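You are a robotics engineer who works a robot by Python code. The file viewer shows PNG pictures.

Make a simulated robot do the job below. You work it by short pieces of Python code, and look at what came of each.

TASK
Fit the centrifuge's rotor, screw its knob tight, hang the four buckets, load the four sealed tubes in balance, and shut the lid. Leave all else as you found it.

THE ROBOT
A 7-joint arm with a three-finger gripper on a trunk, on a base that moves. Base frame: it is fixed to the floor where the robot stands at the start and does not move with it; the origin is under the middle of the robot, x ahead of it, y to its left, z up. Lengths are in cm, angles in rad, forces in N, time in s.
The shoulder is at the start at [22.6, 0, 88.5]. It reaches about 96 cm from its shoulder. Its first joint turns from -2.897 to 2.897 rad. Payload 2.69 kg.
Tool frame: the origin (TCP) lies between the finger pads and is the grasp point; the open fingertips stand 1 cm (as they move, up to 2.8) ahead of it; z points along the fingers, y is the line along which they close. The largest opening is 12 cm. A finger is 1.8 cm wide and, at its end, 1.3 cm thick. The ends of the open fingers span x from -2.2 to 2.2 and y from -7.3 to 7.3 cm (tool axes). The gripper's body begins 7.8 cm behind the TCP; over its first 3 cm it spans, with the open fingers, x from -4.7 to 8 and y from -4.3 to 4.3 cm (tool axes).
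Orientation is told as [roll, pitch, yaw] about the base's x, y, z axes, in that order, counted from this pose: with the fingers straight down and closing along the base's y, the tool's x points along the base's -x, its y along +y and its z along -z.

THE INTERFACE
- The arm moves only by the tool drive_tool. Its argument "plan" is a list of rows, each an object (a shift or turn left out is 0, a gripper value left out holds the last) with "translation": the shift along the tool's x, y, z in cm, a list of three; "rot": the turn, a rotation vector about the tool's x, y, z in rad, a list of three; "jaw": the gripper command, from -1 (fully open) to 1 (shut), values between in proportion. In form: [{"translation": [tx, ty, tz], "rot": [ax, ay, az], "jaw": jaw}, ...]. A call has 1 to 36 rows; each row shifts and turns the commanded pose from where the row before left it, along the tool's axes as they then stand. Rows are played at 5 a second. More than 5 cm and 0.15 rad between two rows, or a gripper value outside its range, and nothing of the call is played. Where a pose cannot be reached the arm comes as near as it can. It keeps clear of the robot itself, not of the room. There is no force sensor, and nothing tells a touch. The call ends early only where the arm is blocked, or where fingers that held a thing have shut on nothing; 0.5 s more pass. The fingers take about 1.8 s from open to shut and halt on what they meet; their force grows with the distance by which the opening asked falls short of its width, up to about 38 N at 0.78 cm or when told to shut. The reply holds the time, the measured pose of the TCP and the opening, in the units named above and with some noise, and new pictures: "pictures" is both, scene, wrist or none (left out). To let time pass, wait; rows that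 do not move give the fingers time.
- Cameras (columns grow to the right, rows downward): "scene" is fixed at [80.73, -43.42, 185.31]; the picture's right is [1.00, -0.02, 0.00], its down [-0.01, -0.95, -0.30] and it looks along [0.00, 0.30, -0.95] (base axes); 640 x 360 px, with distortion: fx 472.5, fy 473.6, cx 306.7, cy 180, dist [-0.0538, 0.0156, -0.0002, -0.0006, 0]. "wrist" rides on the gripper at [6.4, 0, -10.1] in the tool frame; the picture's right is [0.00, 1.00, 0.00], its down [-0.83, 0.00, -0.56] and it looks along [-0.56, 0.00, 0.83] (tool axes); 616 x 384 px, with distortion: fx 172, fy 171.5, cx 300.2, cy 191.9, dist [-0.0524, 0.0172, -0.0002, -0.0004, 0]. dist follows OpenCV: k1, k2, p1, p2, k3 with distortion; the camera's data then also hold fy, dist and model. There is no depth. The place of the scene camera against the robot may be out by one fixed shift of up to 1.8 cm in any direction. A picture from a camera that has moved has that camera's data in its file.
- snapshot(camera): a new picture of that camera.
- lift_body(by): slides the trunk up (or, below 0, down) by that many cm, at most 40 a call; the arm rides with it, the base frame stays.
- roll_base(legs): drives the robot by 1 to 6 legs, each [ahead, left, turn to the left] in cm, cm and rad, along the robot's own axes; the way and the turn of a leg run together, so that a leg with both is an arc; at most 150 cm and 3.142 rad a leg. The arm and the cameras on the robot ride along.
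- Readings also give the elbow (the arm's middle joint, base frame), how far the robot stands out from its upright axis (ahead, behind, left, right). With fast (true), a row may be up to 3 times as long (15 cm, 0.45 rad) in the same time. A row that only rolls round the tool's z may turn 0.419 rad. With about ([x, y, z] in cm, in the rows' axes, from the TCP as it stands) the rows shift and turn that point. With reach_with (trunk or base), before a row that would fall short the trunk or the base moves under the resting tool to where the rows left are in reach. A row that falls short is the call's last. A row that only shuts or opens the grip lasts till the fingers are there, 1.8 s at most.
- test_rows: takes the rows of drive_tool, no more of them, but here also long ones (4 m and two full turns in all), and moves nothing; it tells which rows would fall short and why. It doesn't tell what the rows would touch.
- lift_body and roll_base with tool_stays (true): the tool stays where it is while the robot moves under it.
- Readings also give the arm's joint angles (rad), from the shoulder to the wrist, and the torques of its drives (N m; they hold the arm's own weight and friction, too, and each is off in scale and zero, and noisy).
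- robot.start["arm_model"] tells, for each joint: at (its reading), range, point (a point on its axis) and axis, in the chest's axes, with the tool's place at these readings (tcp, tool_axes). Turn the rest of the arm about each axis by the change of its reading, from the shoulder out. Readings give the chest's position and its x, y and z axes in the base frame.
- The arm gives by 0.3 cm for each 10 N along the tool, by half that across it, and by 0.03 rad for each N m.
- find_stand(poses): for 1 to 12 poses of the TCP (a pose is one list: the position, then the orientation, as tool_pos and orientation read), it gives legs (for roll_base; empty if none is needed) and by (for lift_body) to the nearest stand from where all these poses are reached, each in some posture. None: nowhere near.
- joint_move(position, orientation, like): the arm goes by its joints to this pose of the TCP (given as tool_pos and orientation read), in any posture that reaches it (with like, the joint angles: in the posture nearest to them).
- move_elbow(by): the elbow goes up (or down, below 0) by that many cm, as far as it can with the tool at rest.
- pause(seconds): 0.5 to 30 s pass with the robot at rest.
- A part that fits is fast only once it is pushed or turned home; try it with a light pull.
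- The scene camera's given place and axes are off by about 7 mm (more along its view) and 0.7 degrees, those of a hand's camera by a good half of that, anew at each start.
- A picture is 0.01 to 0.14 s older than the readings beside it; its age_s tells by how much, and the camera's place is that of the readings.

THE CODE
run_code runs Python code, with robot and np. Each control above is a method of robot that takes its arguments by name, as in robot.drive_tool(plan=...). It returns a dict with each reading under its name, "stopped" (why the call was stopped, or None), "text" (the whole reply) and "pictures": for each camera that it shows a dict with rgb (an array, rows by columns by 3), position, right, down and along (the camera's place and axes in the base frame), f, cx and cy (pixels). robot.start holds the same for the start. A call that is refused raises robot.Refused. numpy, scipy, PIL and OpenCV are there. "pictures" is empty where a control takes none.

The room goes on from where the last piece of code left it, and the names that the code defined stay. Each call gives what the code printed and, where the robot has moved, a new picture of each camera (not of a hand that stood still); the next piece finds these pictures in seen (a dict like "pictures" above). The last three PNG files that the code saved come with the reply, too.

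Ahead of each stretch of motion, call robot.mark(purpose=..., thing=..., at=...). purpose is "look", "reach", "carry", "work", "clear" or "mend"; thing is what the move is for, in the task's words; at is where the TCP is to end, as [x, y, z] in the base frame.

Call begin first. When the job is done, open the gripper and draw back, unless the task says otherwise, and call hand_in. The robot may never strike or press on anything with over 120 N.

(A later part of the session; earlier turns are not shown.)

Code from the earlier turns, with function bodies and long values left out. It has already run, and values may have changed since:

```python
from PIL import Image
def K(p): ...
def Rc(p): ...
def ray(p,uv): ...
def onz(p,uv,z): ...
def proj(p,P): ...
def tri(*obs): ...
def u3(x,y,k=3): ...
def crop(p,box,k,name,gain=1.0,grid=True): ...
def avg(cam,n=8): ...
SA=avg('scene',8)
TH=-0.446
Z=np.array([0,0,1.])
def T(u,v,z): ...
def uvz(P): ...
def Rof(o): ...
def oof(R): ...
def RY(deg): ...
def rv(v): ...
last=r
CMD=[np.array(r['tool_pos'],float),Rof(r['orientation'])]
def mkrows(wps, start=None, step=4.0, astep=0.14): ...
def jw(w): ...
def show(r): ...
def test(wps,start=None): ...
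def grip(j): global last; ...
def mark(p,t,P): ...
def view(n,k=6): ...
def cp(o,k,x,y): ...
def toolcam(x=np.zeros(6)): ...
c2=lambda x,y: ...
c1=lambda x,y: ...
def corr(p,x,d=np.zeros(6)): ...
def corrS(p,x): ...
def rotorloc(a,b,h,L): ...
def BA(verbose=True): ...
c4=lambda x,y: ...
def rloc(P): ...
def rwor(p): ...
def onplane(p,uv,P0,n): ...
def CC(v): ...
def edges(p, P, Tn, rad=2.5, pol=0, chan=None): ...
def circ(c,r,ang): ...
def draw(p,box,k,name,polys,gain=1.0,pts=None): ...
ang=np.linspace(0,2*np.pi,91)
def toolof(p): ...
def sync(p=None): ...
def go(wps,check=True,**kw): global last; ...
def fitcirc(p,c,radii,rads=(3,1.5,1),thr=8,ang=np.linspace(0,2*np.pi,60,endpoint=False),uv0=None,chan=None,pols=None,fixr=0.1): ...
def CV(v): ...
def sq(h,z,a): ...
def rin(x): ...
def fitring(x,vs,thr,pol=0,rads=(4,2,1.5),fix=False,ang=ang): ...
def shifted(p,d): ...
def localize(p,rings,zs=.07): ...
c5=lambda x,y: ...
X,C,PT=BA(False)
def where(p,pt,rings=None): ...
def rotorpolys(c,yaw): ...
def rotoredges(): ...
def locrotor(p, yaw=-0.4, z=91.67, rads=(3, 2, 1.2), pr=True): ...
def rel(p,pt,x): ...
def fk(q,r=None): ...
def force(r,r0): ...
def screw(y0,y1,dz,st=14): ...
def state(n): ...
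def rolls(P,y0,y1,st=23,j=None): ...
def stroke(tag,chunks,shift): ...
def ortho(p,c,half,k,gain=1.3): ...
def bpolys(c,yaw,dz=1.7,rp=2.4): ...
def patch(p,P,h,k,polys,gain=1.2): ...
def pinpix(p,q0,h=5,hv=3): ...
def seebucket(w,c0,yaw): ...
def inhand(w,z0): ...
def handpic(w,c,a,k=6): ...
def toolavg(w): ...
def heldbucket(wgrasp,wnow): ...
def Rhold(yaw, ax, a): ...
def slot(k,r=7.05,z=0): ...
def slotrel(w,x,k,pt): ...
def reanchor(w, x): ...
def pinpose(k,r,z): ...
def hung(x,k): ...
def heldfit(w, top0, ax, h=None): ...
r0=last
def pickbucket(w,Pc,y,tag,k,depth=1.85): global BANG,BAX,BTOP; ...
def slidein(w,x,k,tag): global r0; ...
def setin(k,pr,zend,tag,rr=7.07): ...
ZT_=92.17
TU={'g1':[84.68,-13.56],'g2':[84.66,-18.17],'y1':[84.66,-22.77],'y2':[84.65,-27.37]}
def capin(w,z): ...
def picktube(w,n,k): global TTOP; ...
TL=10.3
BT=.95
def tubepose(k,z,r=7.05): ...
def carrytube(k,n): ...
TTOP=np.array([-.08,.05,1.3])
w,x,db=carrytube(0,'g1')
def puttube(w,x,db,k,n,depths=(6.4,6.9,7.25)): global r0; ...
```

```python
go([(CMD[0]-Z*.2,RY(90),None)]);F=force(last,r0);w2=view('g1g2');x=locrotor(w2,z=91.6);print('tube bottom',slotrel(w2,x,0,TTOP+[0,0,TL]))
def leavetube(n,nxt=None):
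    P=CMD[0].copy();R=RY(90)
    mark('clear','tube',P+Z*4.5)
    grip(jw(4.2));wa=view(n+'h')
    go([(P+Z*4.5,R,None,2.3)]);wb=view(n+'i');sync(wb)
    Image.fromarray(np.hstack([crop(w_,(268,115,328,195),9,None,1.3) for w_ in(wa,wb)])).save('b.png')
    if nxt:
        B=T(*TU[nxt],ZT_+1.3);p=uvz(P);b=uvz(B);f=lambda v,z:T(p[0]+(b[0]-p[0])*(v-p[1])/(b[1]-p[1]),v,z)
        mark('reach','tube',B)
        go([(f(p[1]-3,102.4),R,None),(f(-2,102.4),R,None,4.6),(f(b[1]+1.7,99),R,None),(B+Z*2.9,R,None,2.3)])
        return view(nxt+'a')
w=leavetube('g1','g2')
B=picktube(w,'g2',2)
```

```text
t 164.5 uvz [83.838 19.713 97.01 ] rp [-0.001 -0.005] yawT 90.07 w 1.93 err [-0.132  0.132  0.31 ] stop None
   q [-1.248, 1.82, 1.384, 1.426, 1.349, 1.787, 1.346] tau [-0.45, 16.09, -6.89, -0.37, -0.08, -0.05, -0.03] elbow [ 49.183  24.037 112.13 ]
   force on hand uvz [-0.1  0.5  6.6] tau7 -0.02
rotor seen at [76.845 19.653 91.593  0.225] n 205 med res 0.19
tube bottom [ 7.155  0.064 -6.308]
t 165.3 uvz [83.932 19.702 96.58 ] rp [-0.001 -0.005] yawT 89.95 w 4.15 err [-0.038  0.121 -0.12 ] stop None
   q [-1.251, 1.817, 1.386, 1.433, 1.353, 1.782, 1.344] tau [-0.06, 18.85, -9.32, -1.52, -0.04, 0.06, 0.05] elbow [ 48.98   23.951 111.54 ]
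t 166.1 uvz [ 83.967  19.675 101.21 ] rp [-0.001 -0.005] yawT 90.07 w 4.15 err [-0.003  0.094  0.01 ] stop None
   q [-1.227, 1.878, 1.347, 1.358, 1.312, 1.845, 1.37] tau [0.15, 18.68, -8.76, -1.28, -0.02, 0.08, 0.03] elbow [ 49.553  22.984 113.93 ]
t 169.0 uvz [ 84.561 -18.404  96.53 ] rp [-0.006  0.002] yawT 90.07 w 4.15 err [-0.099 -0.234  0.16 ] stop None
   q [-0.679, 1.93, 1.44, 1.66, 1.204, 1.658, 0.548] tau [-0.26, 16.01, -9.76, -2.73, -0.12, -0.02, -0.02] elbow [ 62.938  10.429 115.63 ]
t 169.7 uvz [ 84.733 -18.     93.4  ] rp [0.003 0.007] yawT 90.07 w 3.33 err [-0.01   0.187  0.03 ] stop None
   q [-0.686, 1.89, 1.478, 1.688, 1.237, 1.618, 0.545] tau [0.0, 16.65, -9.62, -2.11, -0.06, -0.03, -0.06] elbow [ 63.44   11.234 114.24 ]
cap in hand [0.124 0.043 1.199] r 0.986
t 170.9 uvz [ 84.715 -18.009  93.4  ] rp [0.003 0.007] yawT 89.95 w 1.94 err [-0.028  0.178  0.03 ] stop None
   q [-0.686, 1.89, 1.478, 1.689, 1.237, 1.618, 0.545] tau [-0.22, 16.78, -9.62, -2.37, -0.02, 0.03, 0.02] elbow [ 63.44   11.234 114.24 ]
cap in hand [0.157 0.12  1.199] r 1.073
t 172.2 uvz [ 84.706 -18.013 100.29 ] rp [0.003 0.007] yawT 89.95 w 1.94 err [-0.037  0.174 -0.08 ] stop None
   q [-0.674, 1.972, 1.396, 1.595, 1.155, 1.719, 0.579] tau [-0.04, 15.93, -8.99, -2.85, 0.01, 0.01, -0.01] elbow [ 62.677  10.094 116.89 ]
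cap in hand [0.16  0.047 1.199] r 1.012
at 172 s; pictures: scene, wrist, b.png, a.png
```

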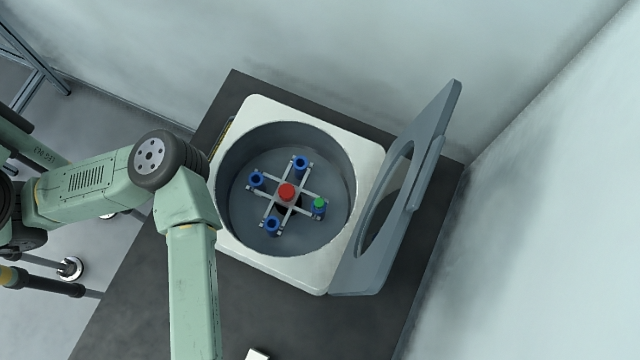

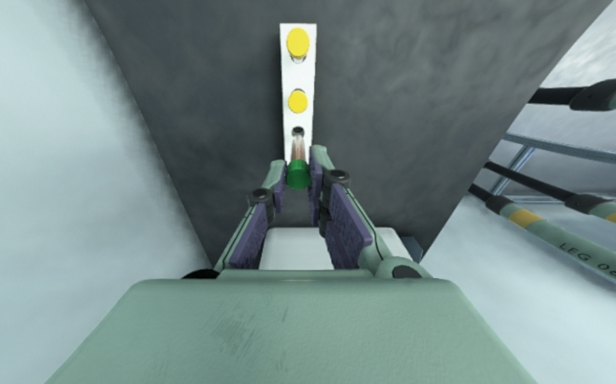

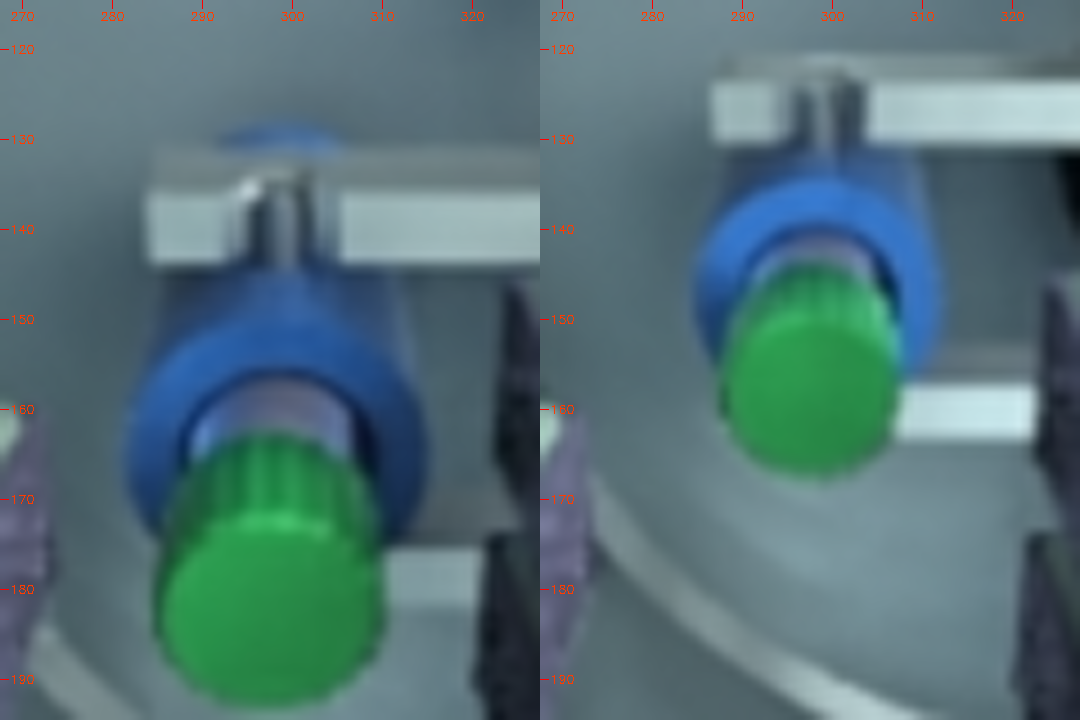

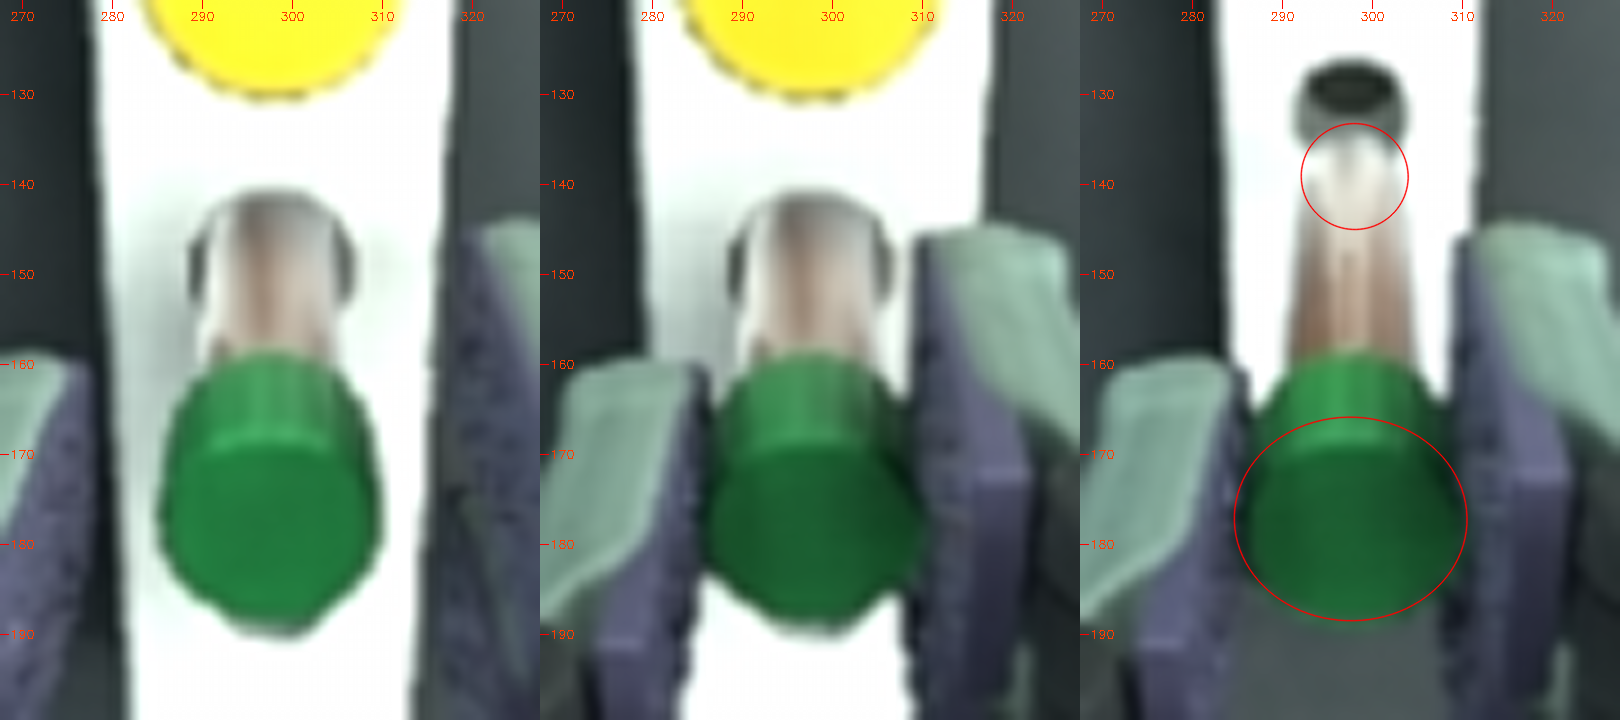

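```python
TTOP=np.array([.08,.02,1.2])
w,x,db=carrytube(2,'g2')
```

```text
t 176.0 uvz [ 69.831  19.566 105.26 ] rp [ 0.001 -0.009] yawT 89.90 w 1.94 err [ 0.041 -0.069  0.41 ] stop None
   q [-1.609, 1.911, 1.15, 1.745, 1.147, 1.901, 1.29] tau [0.24, 15.2, -9.26, -2.83, -0.09, 0.1, -0.03] elbow [ 36.808  25.901 115.62 ]
rotor seen at [76.949 19.68  91.448  0.257] n 263 med res 0.13
cap in hand [0.096 0.038 1.2  ] r 1.007
tube bottom (radial,tang,z) [7.027 0.056 2.167]
bucket top off model [-0.001  0.066] 1.581270329231788 0.09578676159126798
at 176 s; pictures: scene, wrist, a.png
```

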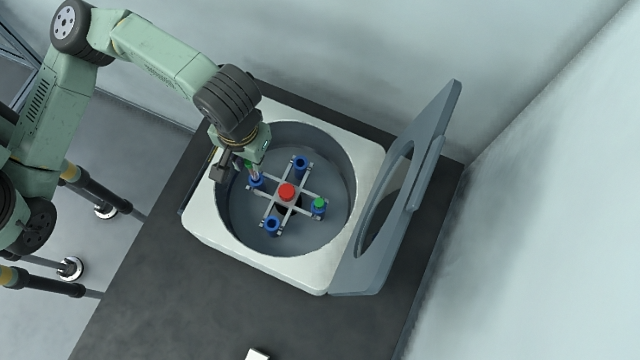

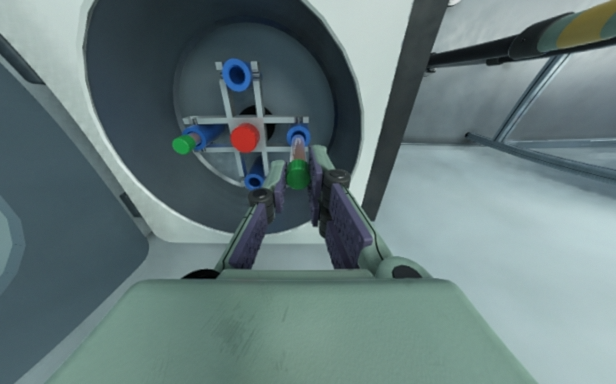

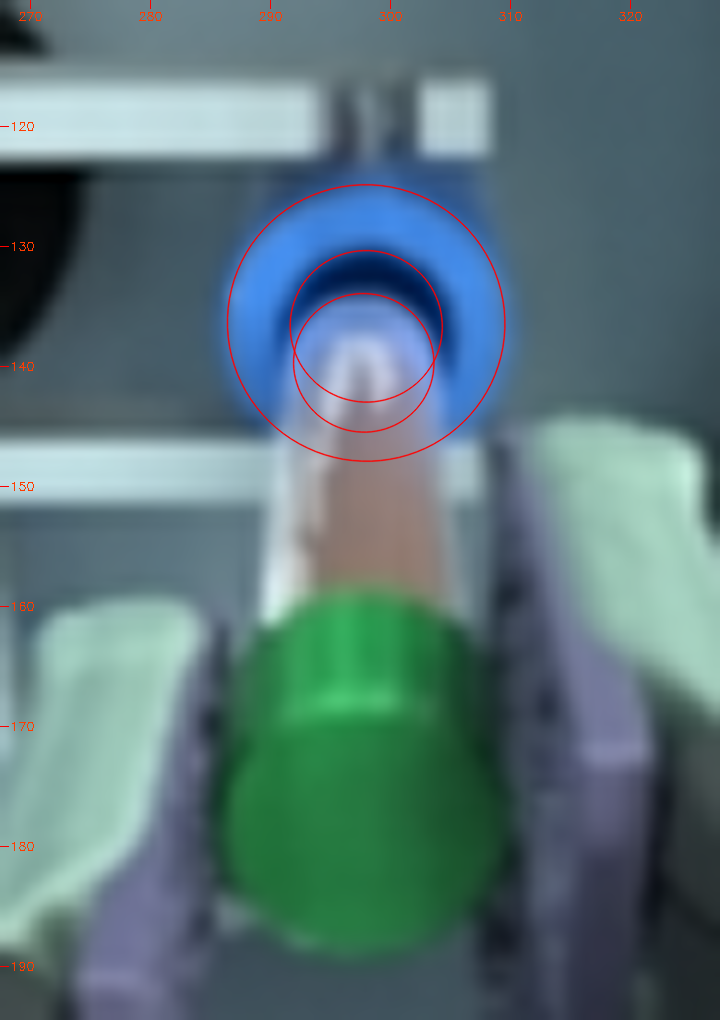

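```python
F=puttube(w,x,db,2,'g2',depths=(7.3,))
w=leavetube('g2','y1')
B=picktube(w,'y1',1)
```

```text
t 177.2 uvz [ 69.836  19.857 102.73 ] rp [-0.003  0.002] yawT 89.95 w 1.94 err [ 0.046  0.175 -0.12 ] stop None
   q [-1.623, 1.871, 1.175, 1.789, 1.175, 1.869, 1.285] tau [-0.11, 14.69, -8.67, -2.7, 0.03, -0.03, 0.03] elbow [ 36.33  26.46 114.03]
   force on hand uvz [-0.6 -0.5  1.8] tau7 0.06
cap in hand [0.125 0.033 1.2  ] r 1.005
t 178.7 uvz [69.769 19.858 97.08 ] rp [-0.005  0.001] yawT 89.95 w 1.94 err [-0.021  0.176  0.33 ] stop None
   q [-1.663, 1.85, 1.297, 1.883, 1.216, 1.73, 1.283] tau [-0.2, 12.7, -6.64, -1.27, -0.01, -0.1, -0.05] elbow [ 34.846  26.526 113.3  ]
   force on hand uvz [-0.7  0.1  8.8] tau7 -0.02
rotor seen at [76.831 19.622 91.59   0.354] n 213 med res 0.20
tube bottom [ 6.976 -0.037 -6.175]
cap in hand [0.12  0.027 1.2  ] r 1.021
t 179.5 uvz [69.812 19.745 96.76 ] rp [-0.003  0.002] yawT 90.07 w 4.2 err [0.022 0.064 0.01 ] stop None
   q [-1.663, 1.848, 1.299, 1.887, 1.218, 1.728, 1.281] tau [-0.25, 15.27, -9.28, -2.18, -0.04, 0.09, 0.03] elbow [ 34.766  26.554 113.26 ]
t 180.4 uvz [ 69.723  19.792 101.18 ] rp [-0.003  0.002] yawT 89.95 w 4.2 err [-0.066  0.11  -0.07 ] stop None
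   q [-1.649, 1.901, 1.236, 1.815, 1.157, 1.792, 1.302] tau [-0.27, 15.29, -8.86, -2.56, -0.13, 0.1, -0.05] elbow [ 35.315  25.963 115.42 ]
t 183.7 uvz [ 84.615 -22.9    96.32 ] rp [ 0.002 -0.005] yawT 90.07 w 4.2 err [-0.045 -0.13  -0.05 ] stop None
   q [-0.564, 1.962, 1.492, 1.607, 1.176, 1.634, 0.497] tau [0.01, 16.4, -9.72, -2.64, 0.03, -0.04, -0.04] elbow [ 64.679   6.927 116.5  ]
t 184.5 uvz [ 84.803 -22.667  93.32 ] rp [-0.002  0.006] yawT 90.07 w 3.4 err [ 0.03  -0.011 -0.05 ] stop None
   q [-0.578, 1.923, 1.522, 1.646, 1.215, 1.587, 0.489] tau [-0.69, 17.09, -9.64, -2.5, -0.07, 0.03, 0.06] elbow [ 65.007   7.539 115.22 ]
cap in hand [0.126 0.1   1.154] r 0.987
t 185.6 uvz [ 84.808 -22.653  93.31 ] rp [-0.002  0.006] yawT 90.07 w 1.97 err [ 0.035  0.002 -0.06 ] stop None
   q [-0.578, 1.923, 1.522, 1.646, 1.215, 1.587, 0.489] tau [-0.3, 16.77, -9.44, -2.7, -0.04, 0.03, 0.01] elbow [ 65.007   7.539 115.22 ]
cap in hand [0.041 0.092 1.154] r 0.942
t 186.8 uvz [ 84.697 -22.584 100.49 ] rp [-0.002  0.006] yawT 90.07 w 1.97 err [-0.076  0.071  0.12 ] stop None
   q [-0.565, 2.005, 1.44, 1.552, 1.134, 1.693, 0.527] tau [0.13, 16.68, -8.91, -3.07, 0.05, 0.08, -0.04] elbow [ 64.036   6.742 117.83 ]
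cap in hand [0.032 0.084 1.154] r 0.924
at 187 s; pictures: scene, wrist, c.png, b.png, a.png
```

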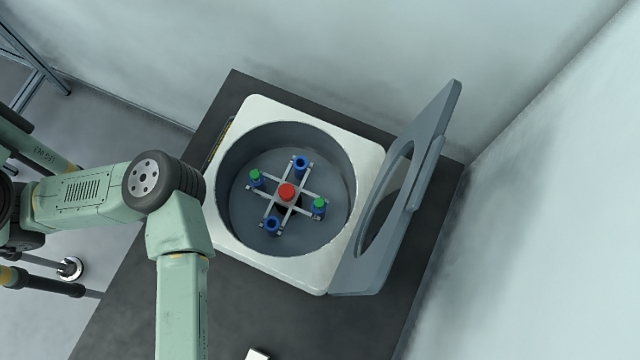

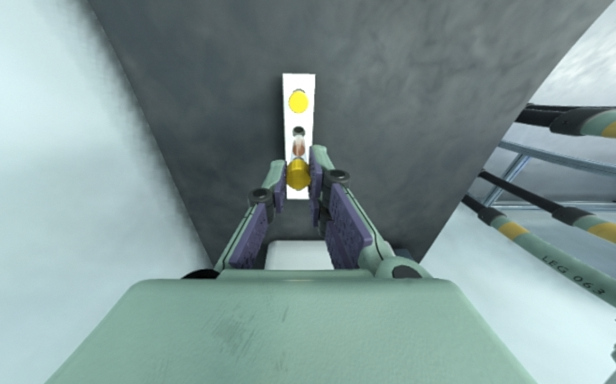

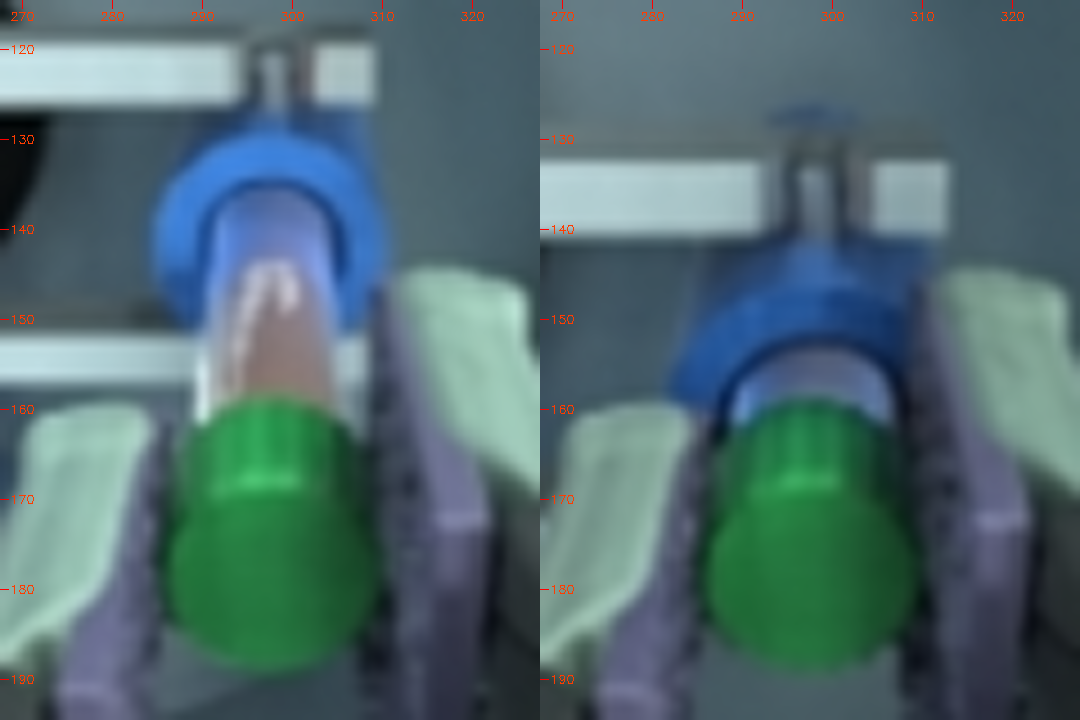

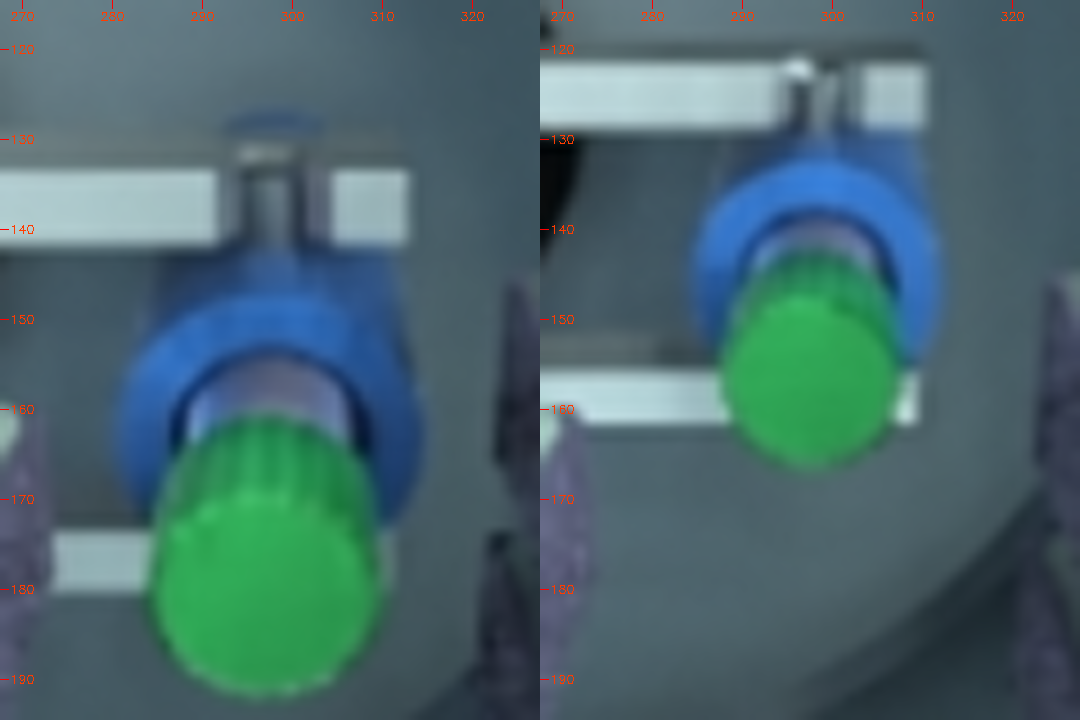

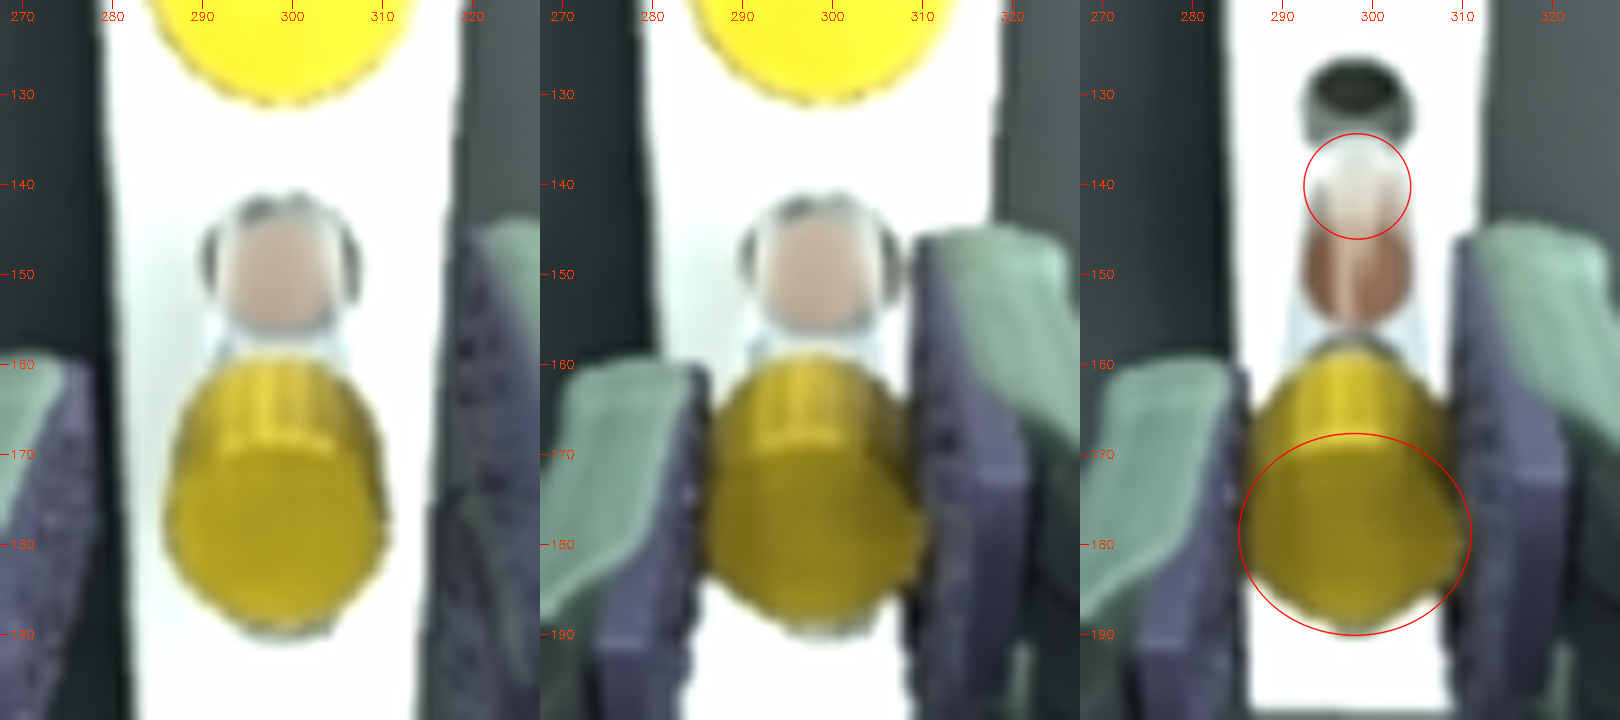

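```python
TTOP=np.array([.10,.07,1.2])
w,x,db=carrytube(1,'y1')
```

```text
t 190.7 uvz [ 76.95   26.839 105.   ] rp [-0.002 -0.002] yawT 89.90 w 1.97 err [0.085 0.109 0.15 ] stop None
   q [-1.422, 1.932, 1.302, 1.358, 1.258, 1.892, 1.536] tau [-0.08, 18.33, -9.04, -1.93, 0.0, 0.05, -0.03] elbow [ 42.886  25.105 115.95 ]
rotor seen at [76.823 19.533 91.458  0.243] n 289 med res 0.12
cap in hand [-0.     0.067  1.2  ] r 0.936
tube bottom (radial,tang,z) [ 7.127 -0.219  2.011]
bucket top off model [-0.082  0.075] 1.5775696530641385 0.007360265122437776
at 191 s; pictures: scene, wrist, a.png
```

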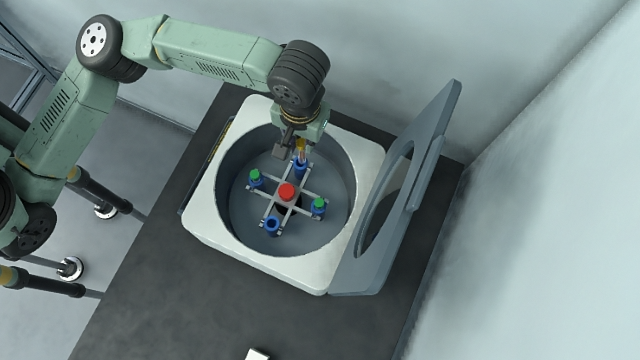

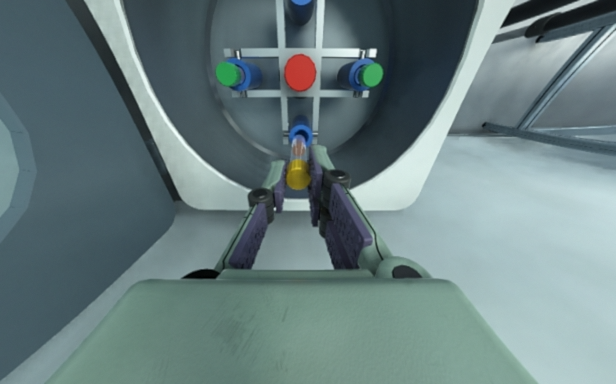

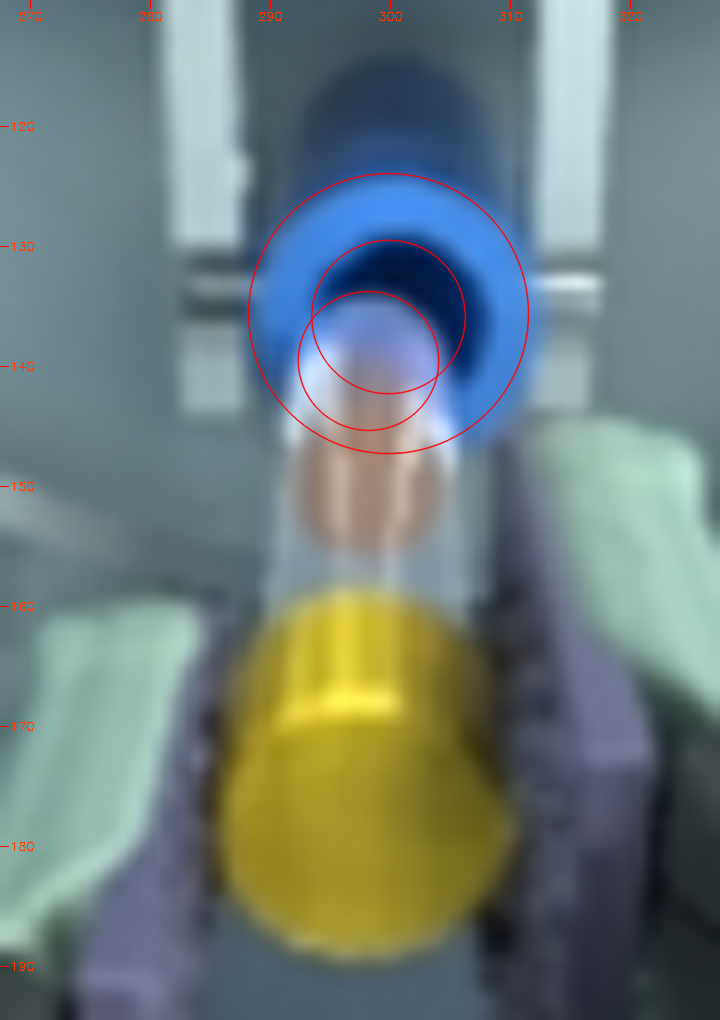

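```python
F=puttube(w,x,db*[1.3,.7],1,'y1',depths=(7.2,))
w=leavetube('y1','y2')
B=picktube(w,'y2',3)
```

```text
t 191.9 uvz [ 76.68   26.709 102.71 ] rp [-0.002  0.   ] yawT 89.90 w 1.97 err [-0.111 -0.057 -0.14 ] stop None
   q [-1.445, 1.901, 1.314, 1.412, 1.274, 1.862, 1.518] tau [-0.28, 18.82, -8.65, -2.06, 0.04, 0.2, 0.04] elbow [ 42.17   25.095 114.94 ]
   force on hand uvz [ 0.6 -0.3 -0.2] tau7 0.07
cap in hand [0.001 0.061 1.2  ] r 0.933
t 193.4 uvz [76.71  26.668 96.83 ] rp [-0.004 -0.004] yawT 89.90 w 1.97 err [-0.081 -0.098 -0.02 ] stop None
   q [-1.477, 1.824, 1.367, 1.511, 1.33, 1.78, 1.484] tau [-0.62, 15.87, -7.42, -0.85, 0.04, -0.06, 0.0] elbow [ 41.206  26.208 112.11 ]
   force on hand uvz [-0.3  0.   5.6] tau7 0.03
rotor seen at [76.745 19.501 91.465  0.283] n 233 med res 0.28
tube bottom [ 7.078  0.047 -6.012]
cap in hand [-0.006  0.07   1.2  ] r 0.936
t 194.3 uvz [76.674 26.674 96.65 ] rp [ 0.003 -0.001] yawT 89.95 w 4.21 err [-0.116 -0.093 -0.2  ] stop None
   q [-1.471, 1.82, 1.372, 1.508, 1.328, 1.784, 1.485] tau [0.08, 18.07, -9.14, -1.52, -0.03, 0.05, 0.03] elbow [ 41.626  26.487 111.81 ]
t 195.0 uvz [ 76.634  26.665 101.17 ] rp [ 0.003 -0.001] yawT 89.95 w 4.21 err [-0.157 -0.101 -0.18 ] stop None
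   q [-1.45, 1.881, 1.328, 1.438, 1.285, 1.845, 1.508] tau [-0.09, 18.87, -9.29, -2.16, -0.09, 0.18, -0.03] elbow [ 42.345  25.123 114.23 ]
t 198.8 uvz [ 84.615 -27.235  96.37 ] rp [-0.002 -0.002] yawT 90.13 w 4.21 err [-0.035  0.135  0.   ] stop None
   q [-0.454, 1.955, 1.508, 1.553, 1.19, 1.637, 0.445] tau [-0.44, 17.45, -9.55, -2.59, 0.02, -0.06, -0.03] elbow [ 66.013   3.697 116.2  ]
t 199.5 uvz [ 84.736 -27.21   93.56 ] rp [0.004 0.002] yawT 90.07 w 3.38 err [-0.093  0.107  0.19 ] stop None
   q [-0.457, 1.918, 1.538, 1.58, 1.22, 1.599, 0.436] tau [-0.66, 17.03, -9.33, -2.37, 0.04, -0.04, 0.08] elbow [ 66.623   4.066 114.73 ]
cap in hand [0.058 0.127 1.352] r 0.992
t 200.7 uvz [ 84.741 -27.197  93.53 ] rp [0.004 0.002] yawT 90.07 w 1.97 err [-0.088  0.12   0.16 ] stop None
   q [-0.459, 1.916, 1.538, 1.58, 1.22, 1.599, 0.436] tau [0.0, 17.24, -9.49, -2.57, -0.07, 0.02, 0.01] elbow [ 66.623   4.066 114.73 ]
cap in hand [-0.042  0.064  1.352] r 0.935
t 201.9 uvz [ 84.683 -27.191 100.5  ] rp [0.004 0.002] yawT 90.07 w 1.97 err [-0.146  0.126  0.13 ] stop None
   q [-0.443, 2.0, 1.461, 1.487, 1.145, 1.705, 0.475] tau [0.53, 17.3, -8.86, -3.03, -0.07, 0.09, -0.06] elbow [ 65.87    2.952 117.62 ]
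cap in hand [-0.034  0.066  1.352] r 0.930
at 202 s; pictures: scene, wrist, c.png, b.png, a.png
```

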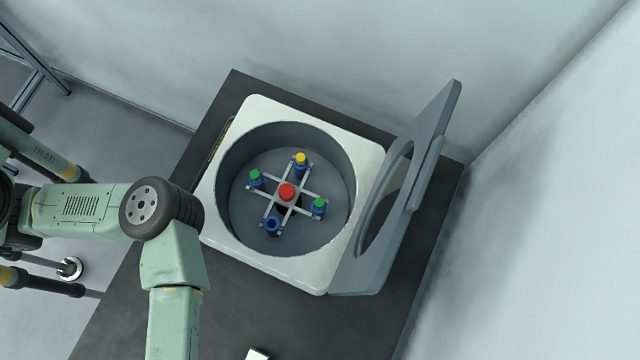

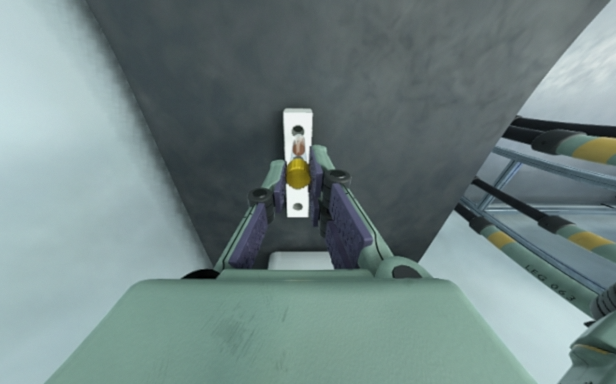

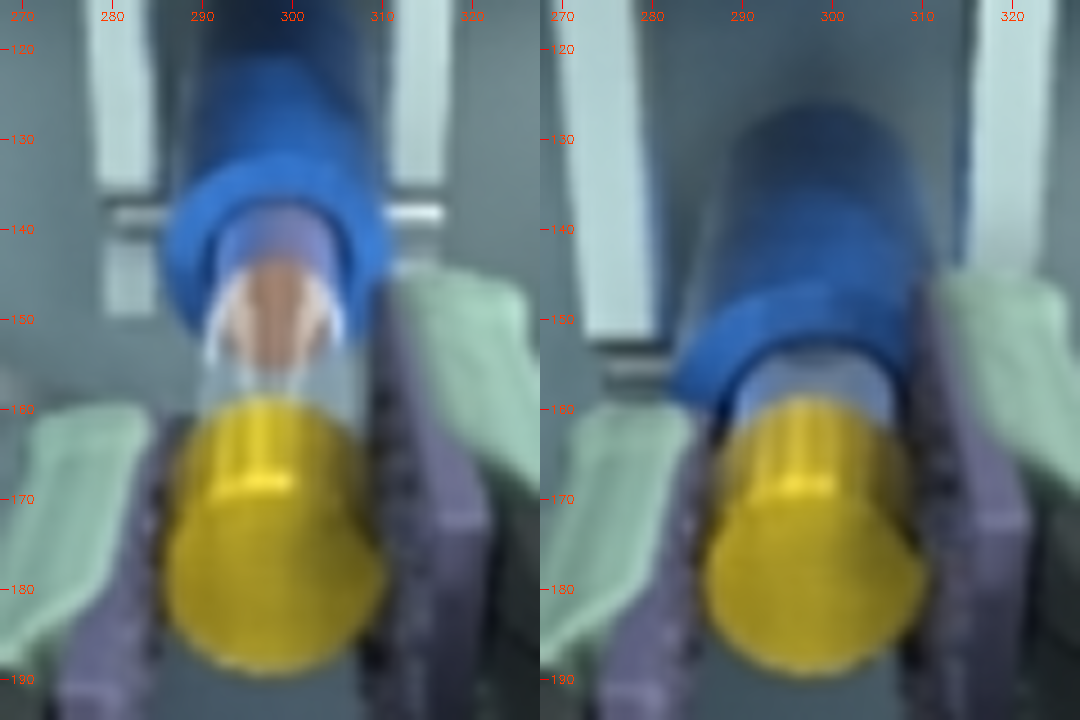

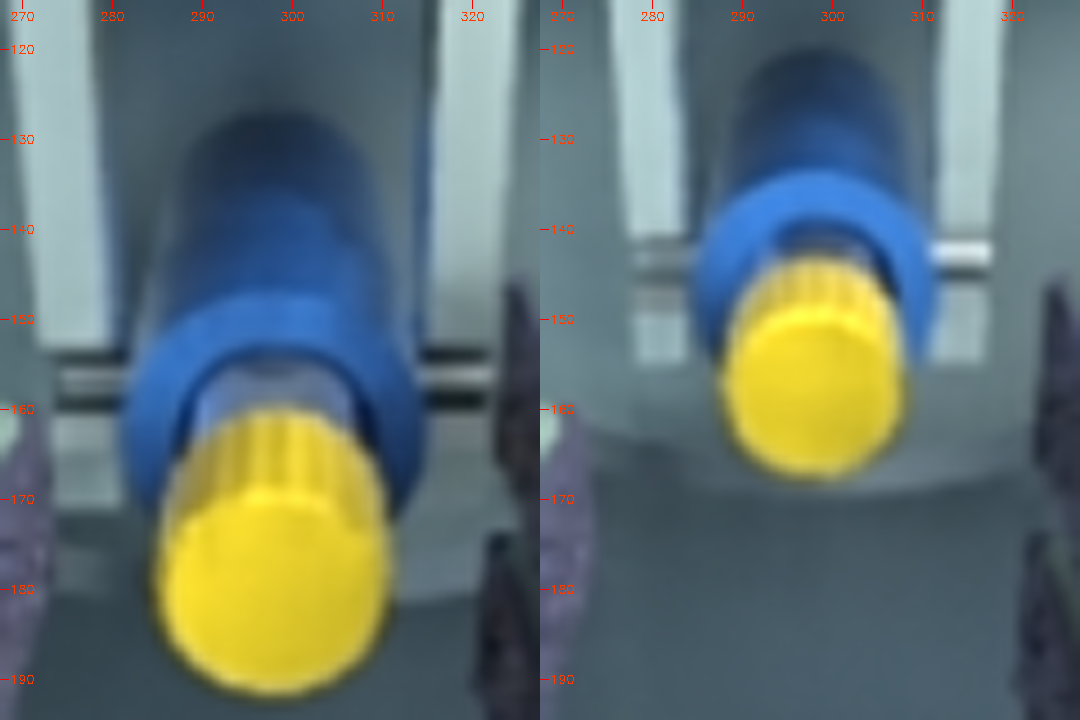

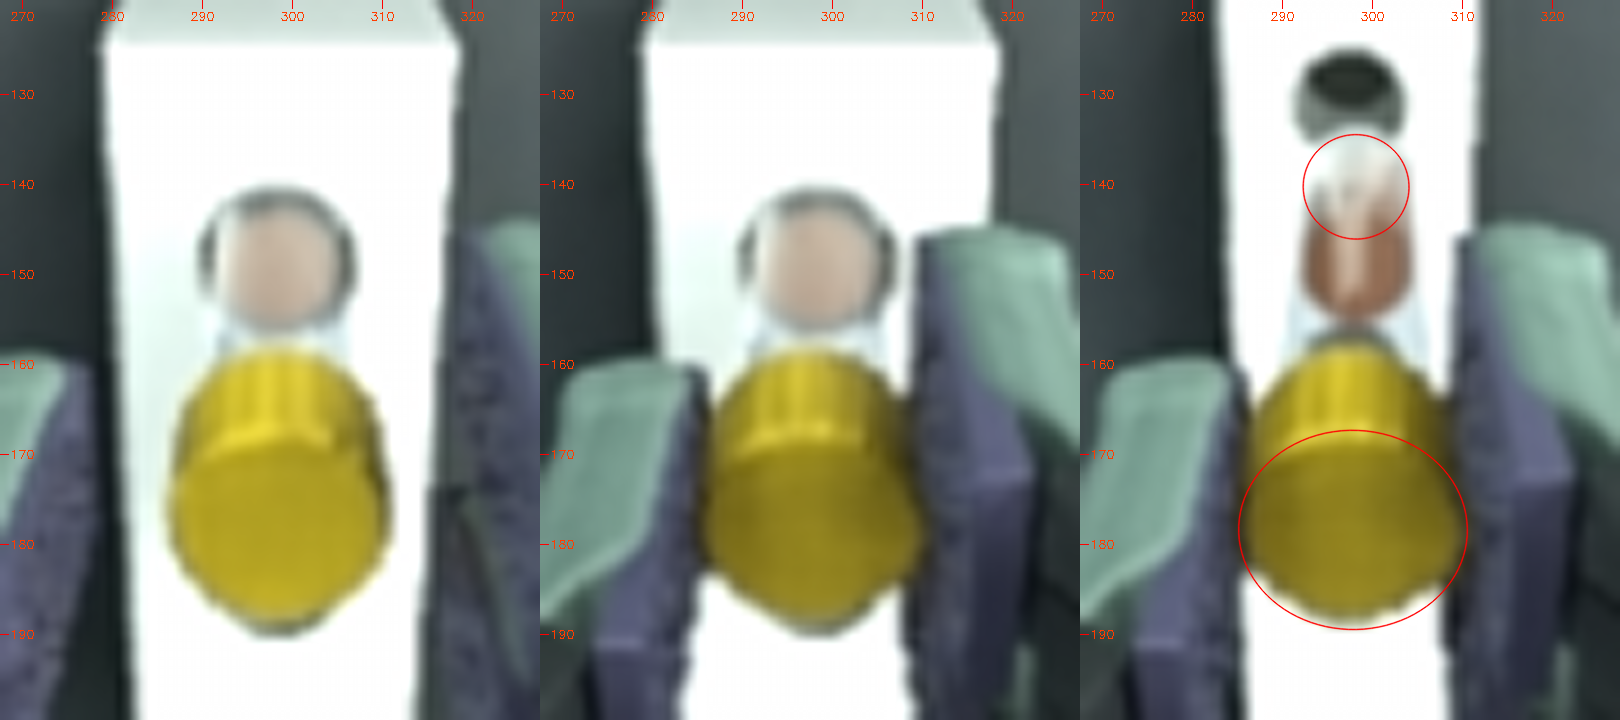

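```python
TTOP=np.array([.08,.07,1.33])
w,x,db=carrytube(3,'y2')
```

```text
t 205.4 uvz [ 76.83   12.693 104.88 ] rp [-0.001  0.002] yawT 90.01 w 1.97 err [-0.084  0.083 -0.1  ] stop None
   q [-1.367, 1.93, 1.203, 1.67, 1.157, 1.873, 1.133] tau [0.11, 15.77, -9.06, -2.66, -0.01, 0.06, 0.0] elbow [ 44.813  24.042 116.19 ]
rotor seen at [76.846 19.651 91.405  0.165] n 123 med res 0.19
cap in hand [-0.007  0.051  1.33 ] r 0.924
tube bottom (radial,tang,z) [7.214 0.022 1.683]
bucket top off model [-0.071  0.021] 1.5779941398730584 0.09549366965712643
at 205 s; pictures: scene, wrist, a.png
```

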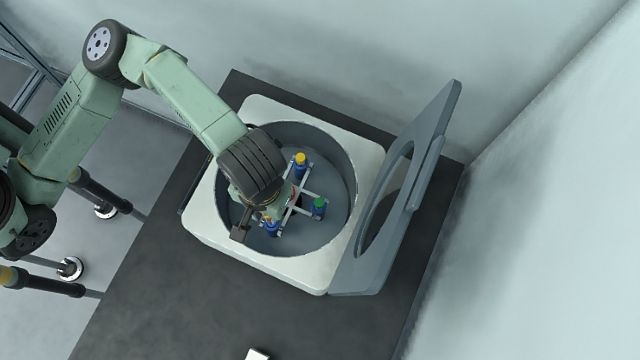

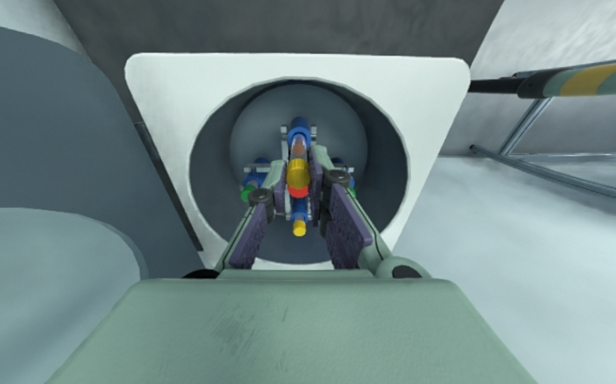

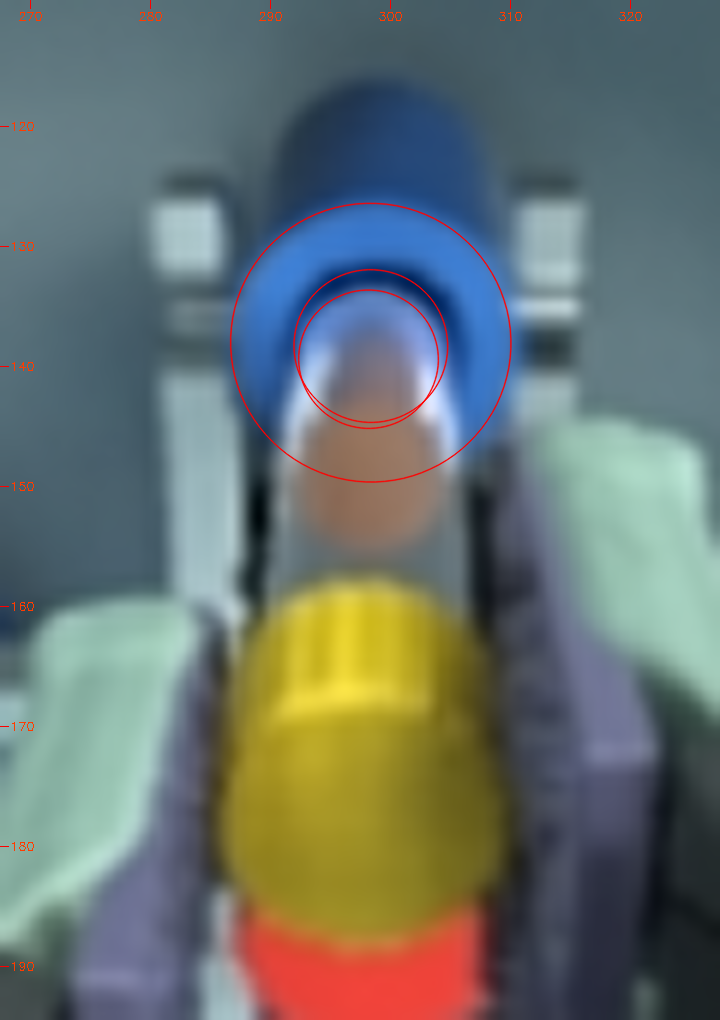

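```python
F=puttube(w,x,db,3,'y2',depths=(7.2,))
leavetube('y2')
crop(SA,(315,70,475,305),6,'a.png',1.15);
```

```text
t 206.7 uvz [ 76.72   12.807 102.97 ] rp [-0.001  0.002] yawT 90.01 w 1.97 err [-0.144  0.182 -0.01 ] stop None
   q [-1.377, 1.904, 1.223, 1.703, 1.178, 1.848, 1.127] tau [-0.06, 15.54, -8.89, -2.59, -0.03, 0.04, 0.04] elbow [ 44.557  24.275 115.4  ]
   force on hand uvz [-0.   0.   0.6] tau7 0.04
cap in hand [-0.009  0.055  1.33 ] r 0.922
t 208.2 uvz [76.89  12.777 97.   ] rp [-0.001  0.002] yawT 90.01 w 1.97 err [0.025 0.152 0.02 ] stop None
   q [-1.398, 1.824, 1.297, 1.801, 1.255, 1.768, 1.101] tau [-0.56, 14.85, -8.61, -1.78, 0.08, -0.1, -0.02] elbow [ 44.073  25.728 112.38 ]
   force on hand uvz [-0.5  0.   2.5] tau7 -0.02
rotor seen at [76.762 19.729 91.526  0.375] n 106 med res 0.10
tube bottom [ 7.012 -0.039 -6.251]
cap in hand [-0.026  0.049  1.33 ] r 0.927
t 209.1 uvz [76.886 12.831 96.88 ] rp [-0.001  0.002] yawT 90.01 w 4.21 err [ 0.021  0.206 -0.1  ] stop None
   q [-1.4, 1.824, 1.299, 1.801, 1.257, 1.766, 1.101] tau [-0.3, 15.4, -9.5, -1.77, -0.04, 0.04, -0.01] elbow [ 44.198  25.699 112.52 ]
t 209.9 uvz [ 76.814  12.796 101.53 ] rp [-0.001  0.002] yawT 90.01 w 4.21 err [-0.051  0.172  0.05 ] stop None
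   q [-1.384, 1.881, 1.237, 1.731, 1.197, 1.829, 1.119] tau [0.51, 15.94, -9.45, -2.64, -0.15, 0.13, -0.01] elbow [ 44.308  24.865 114.33 ]
at 210 s; pictures: scene, wrist, c.png, b.png, a.png
```

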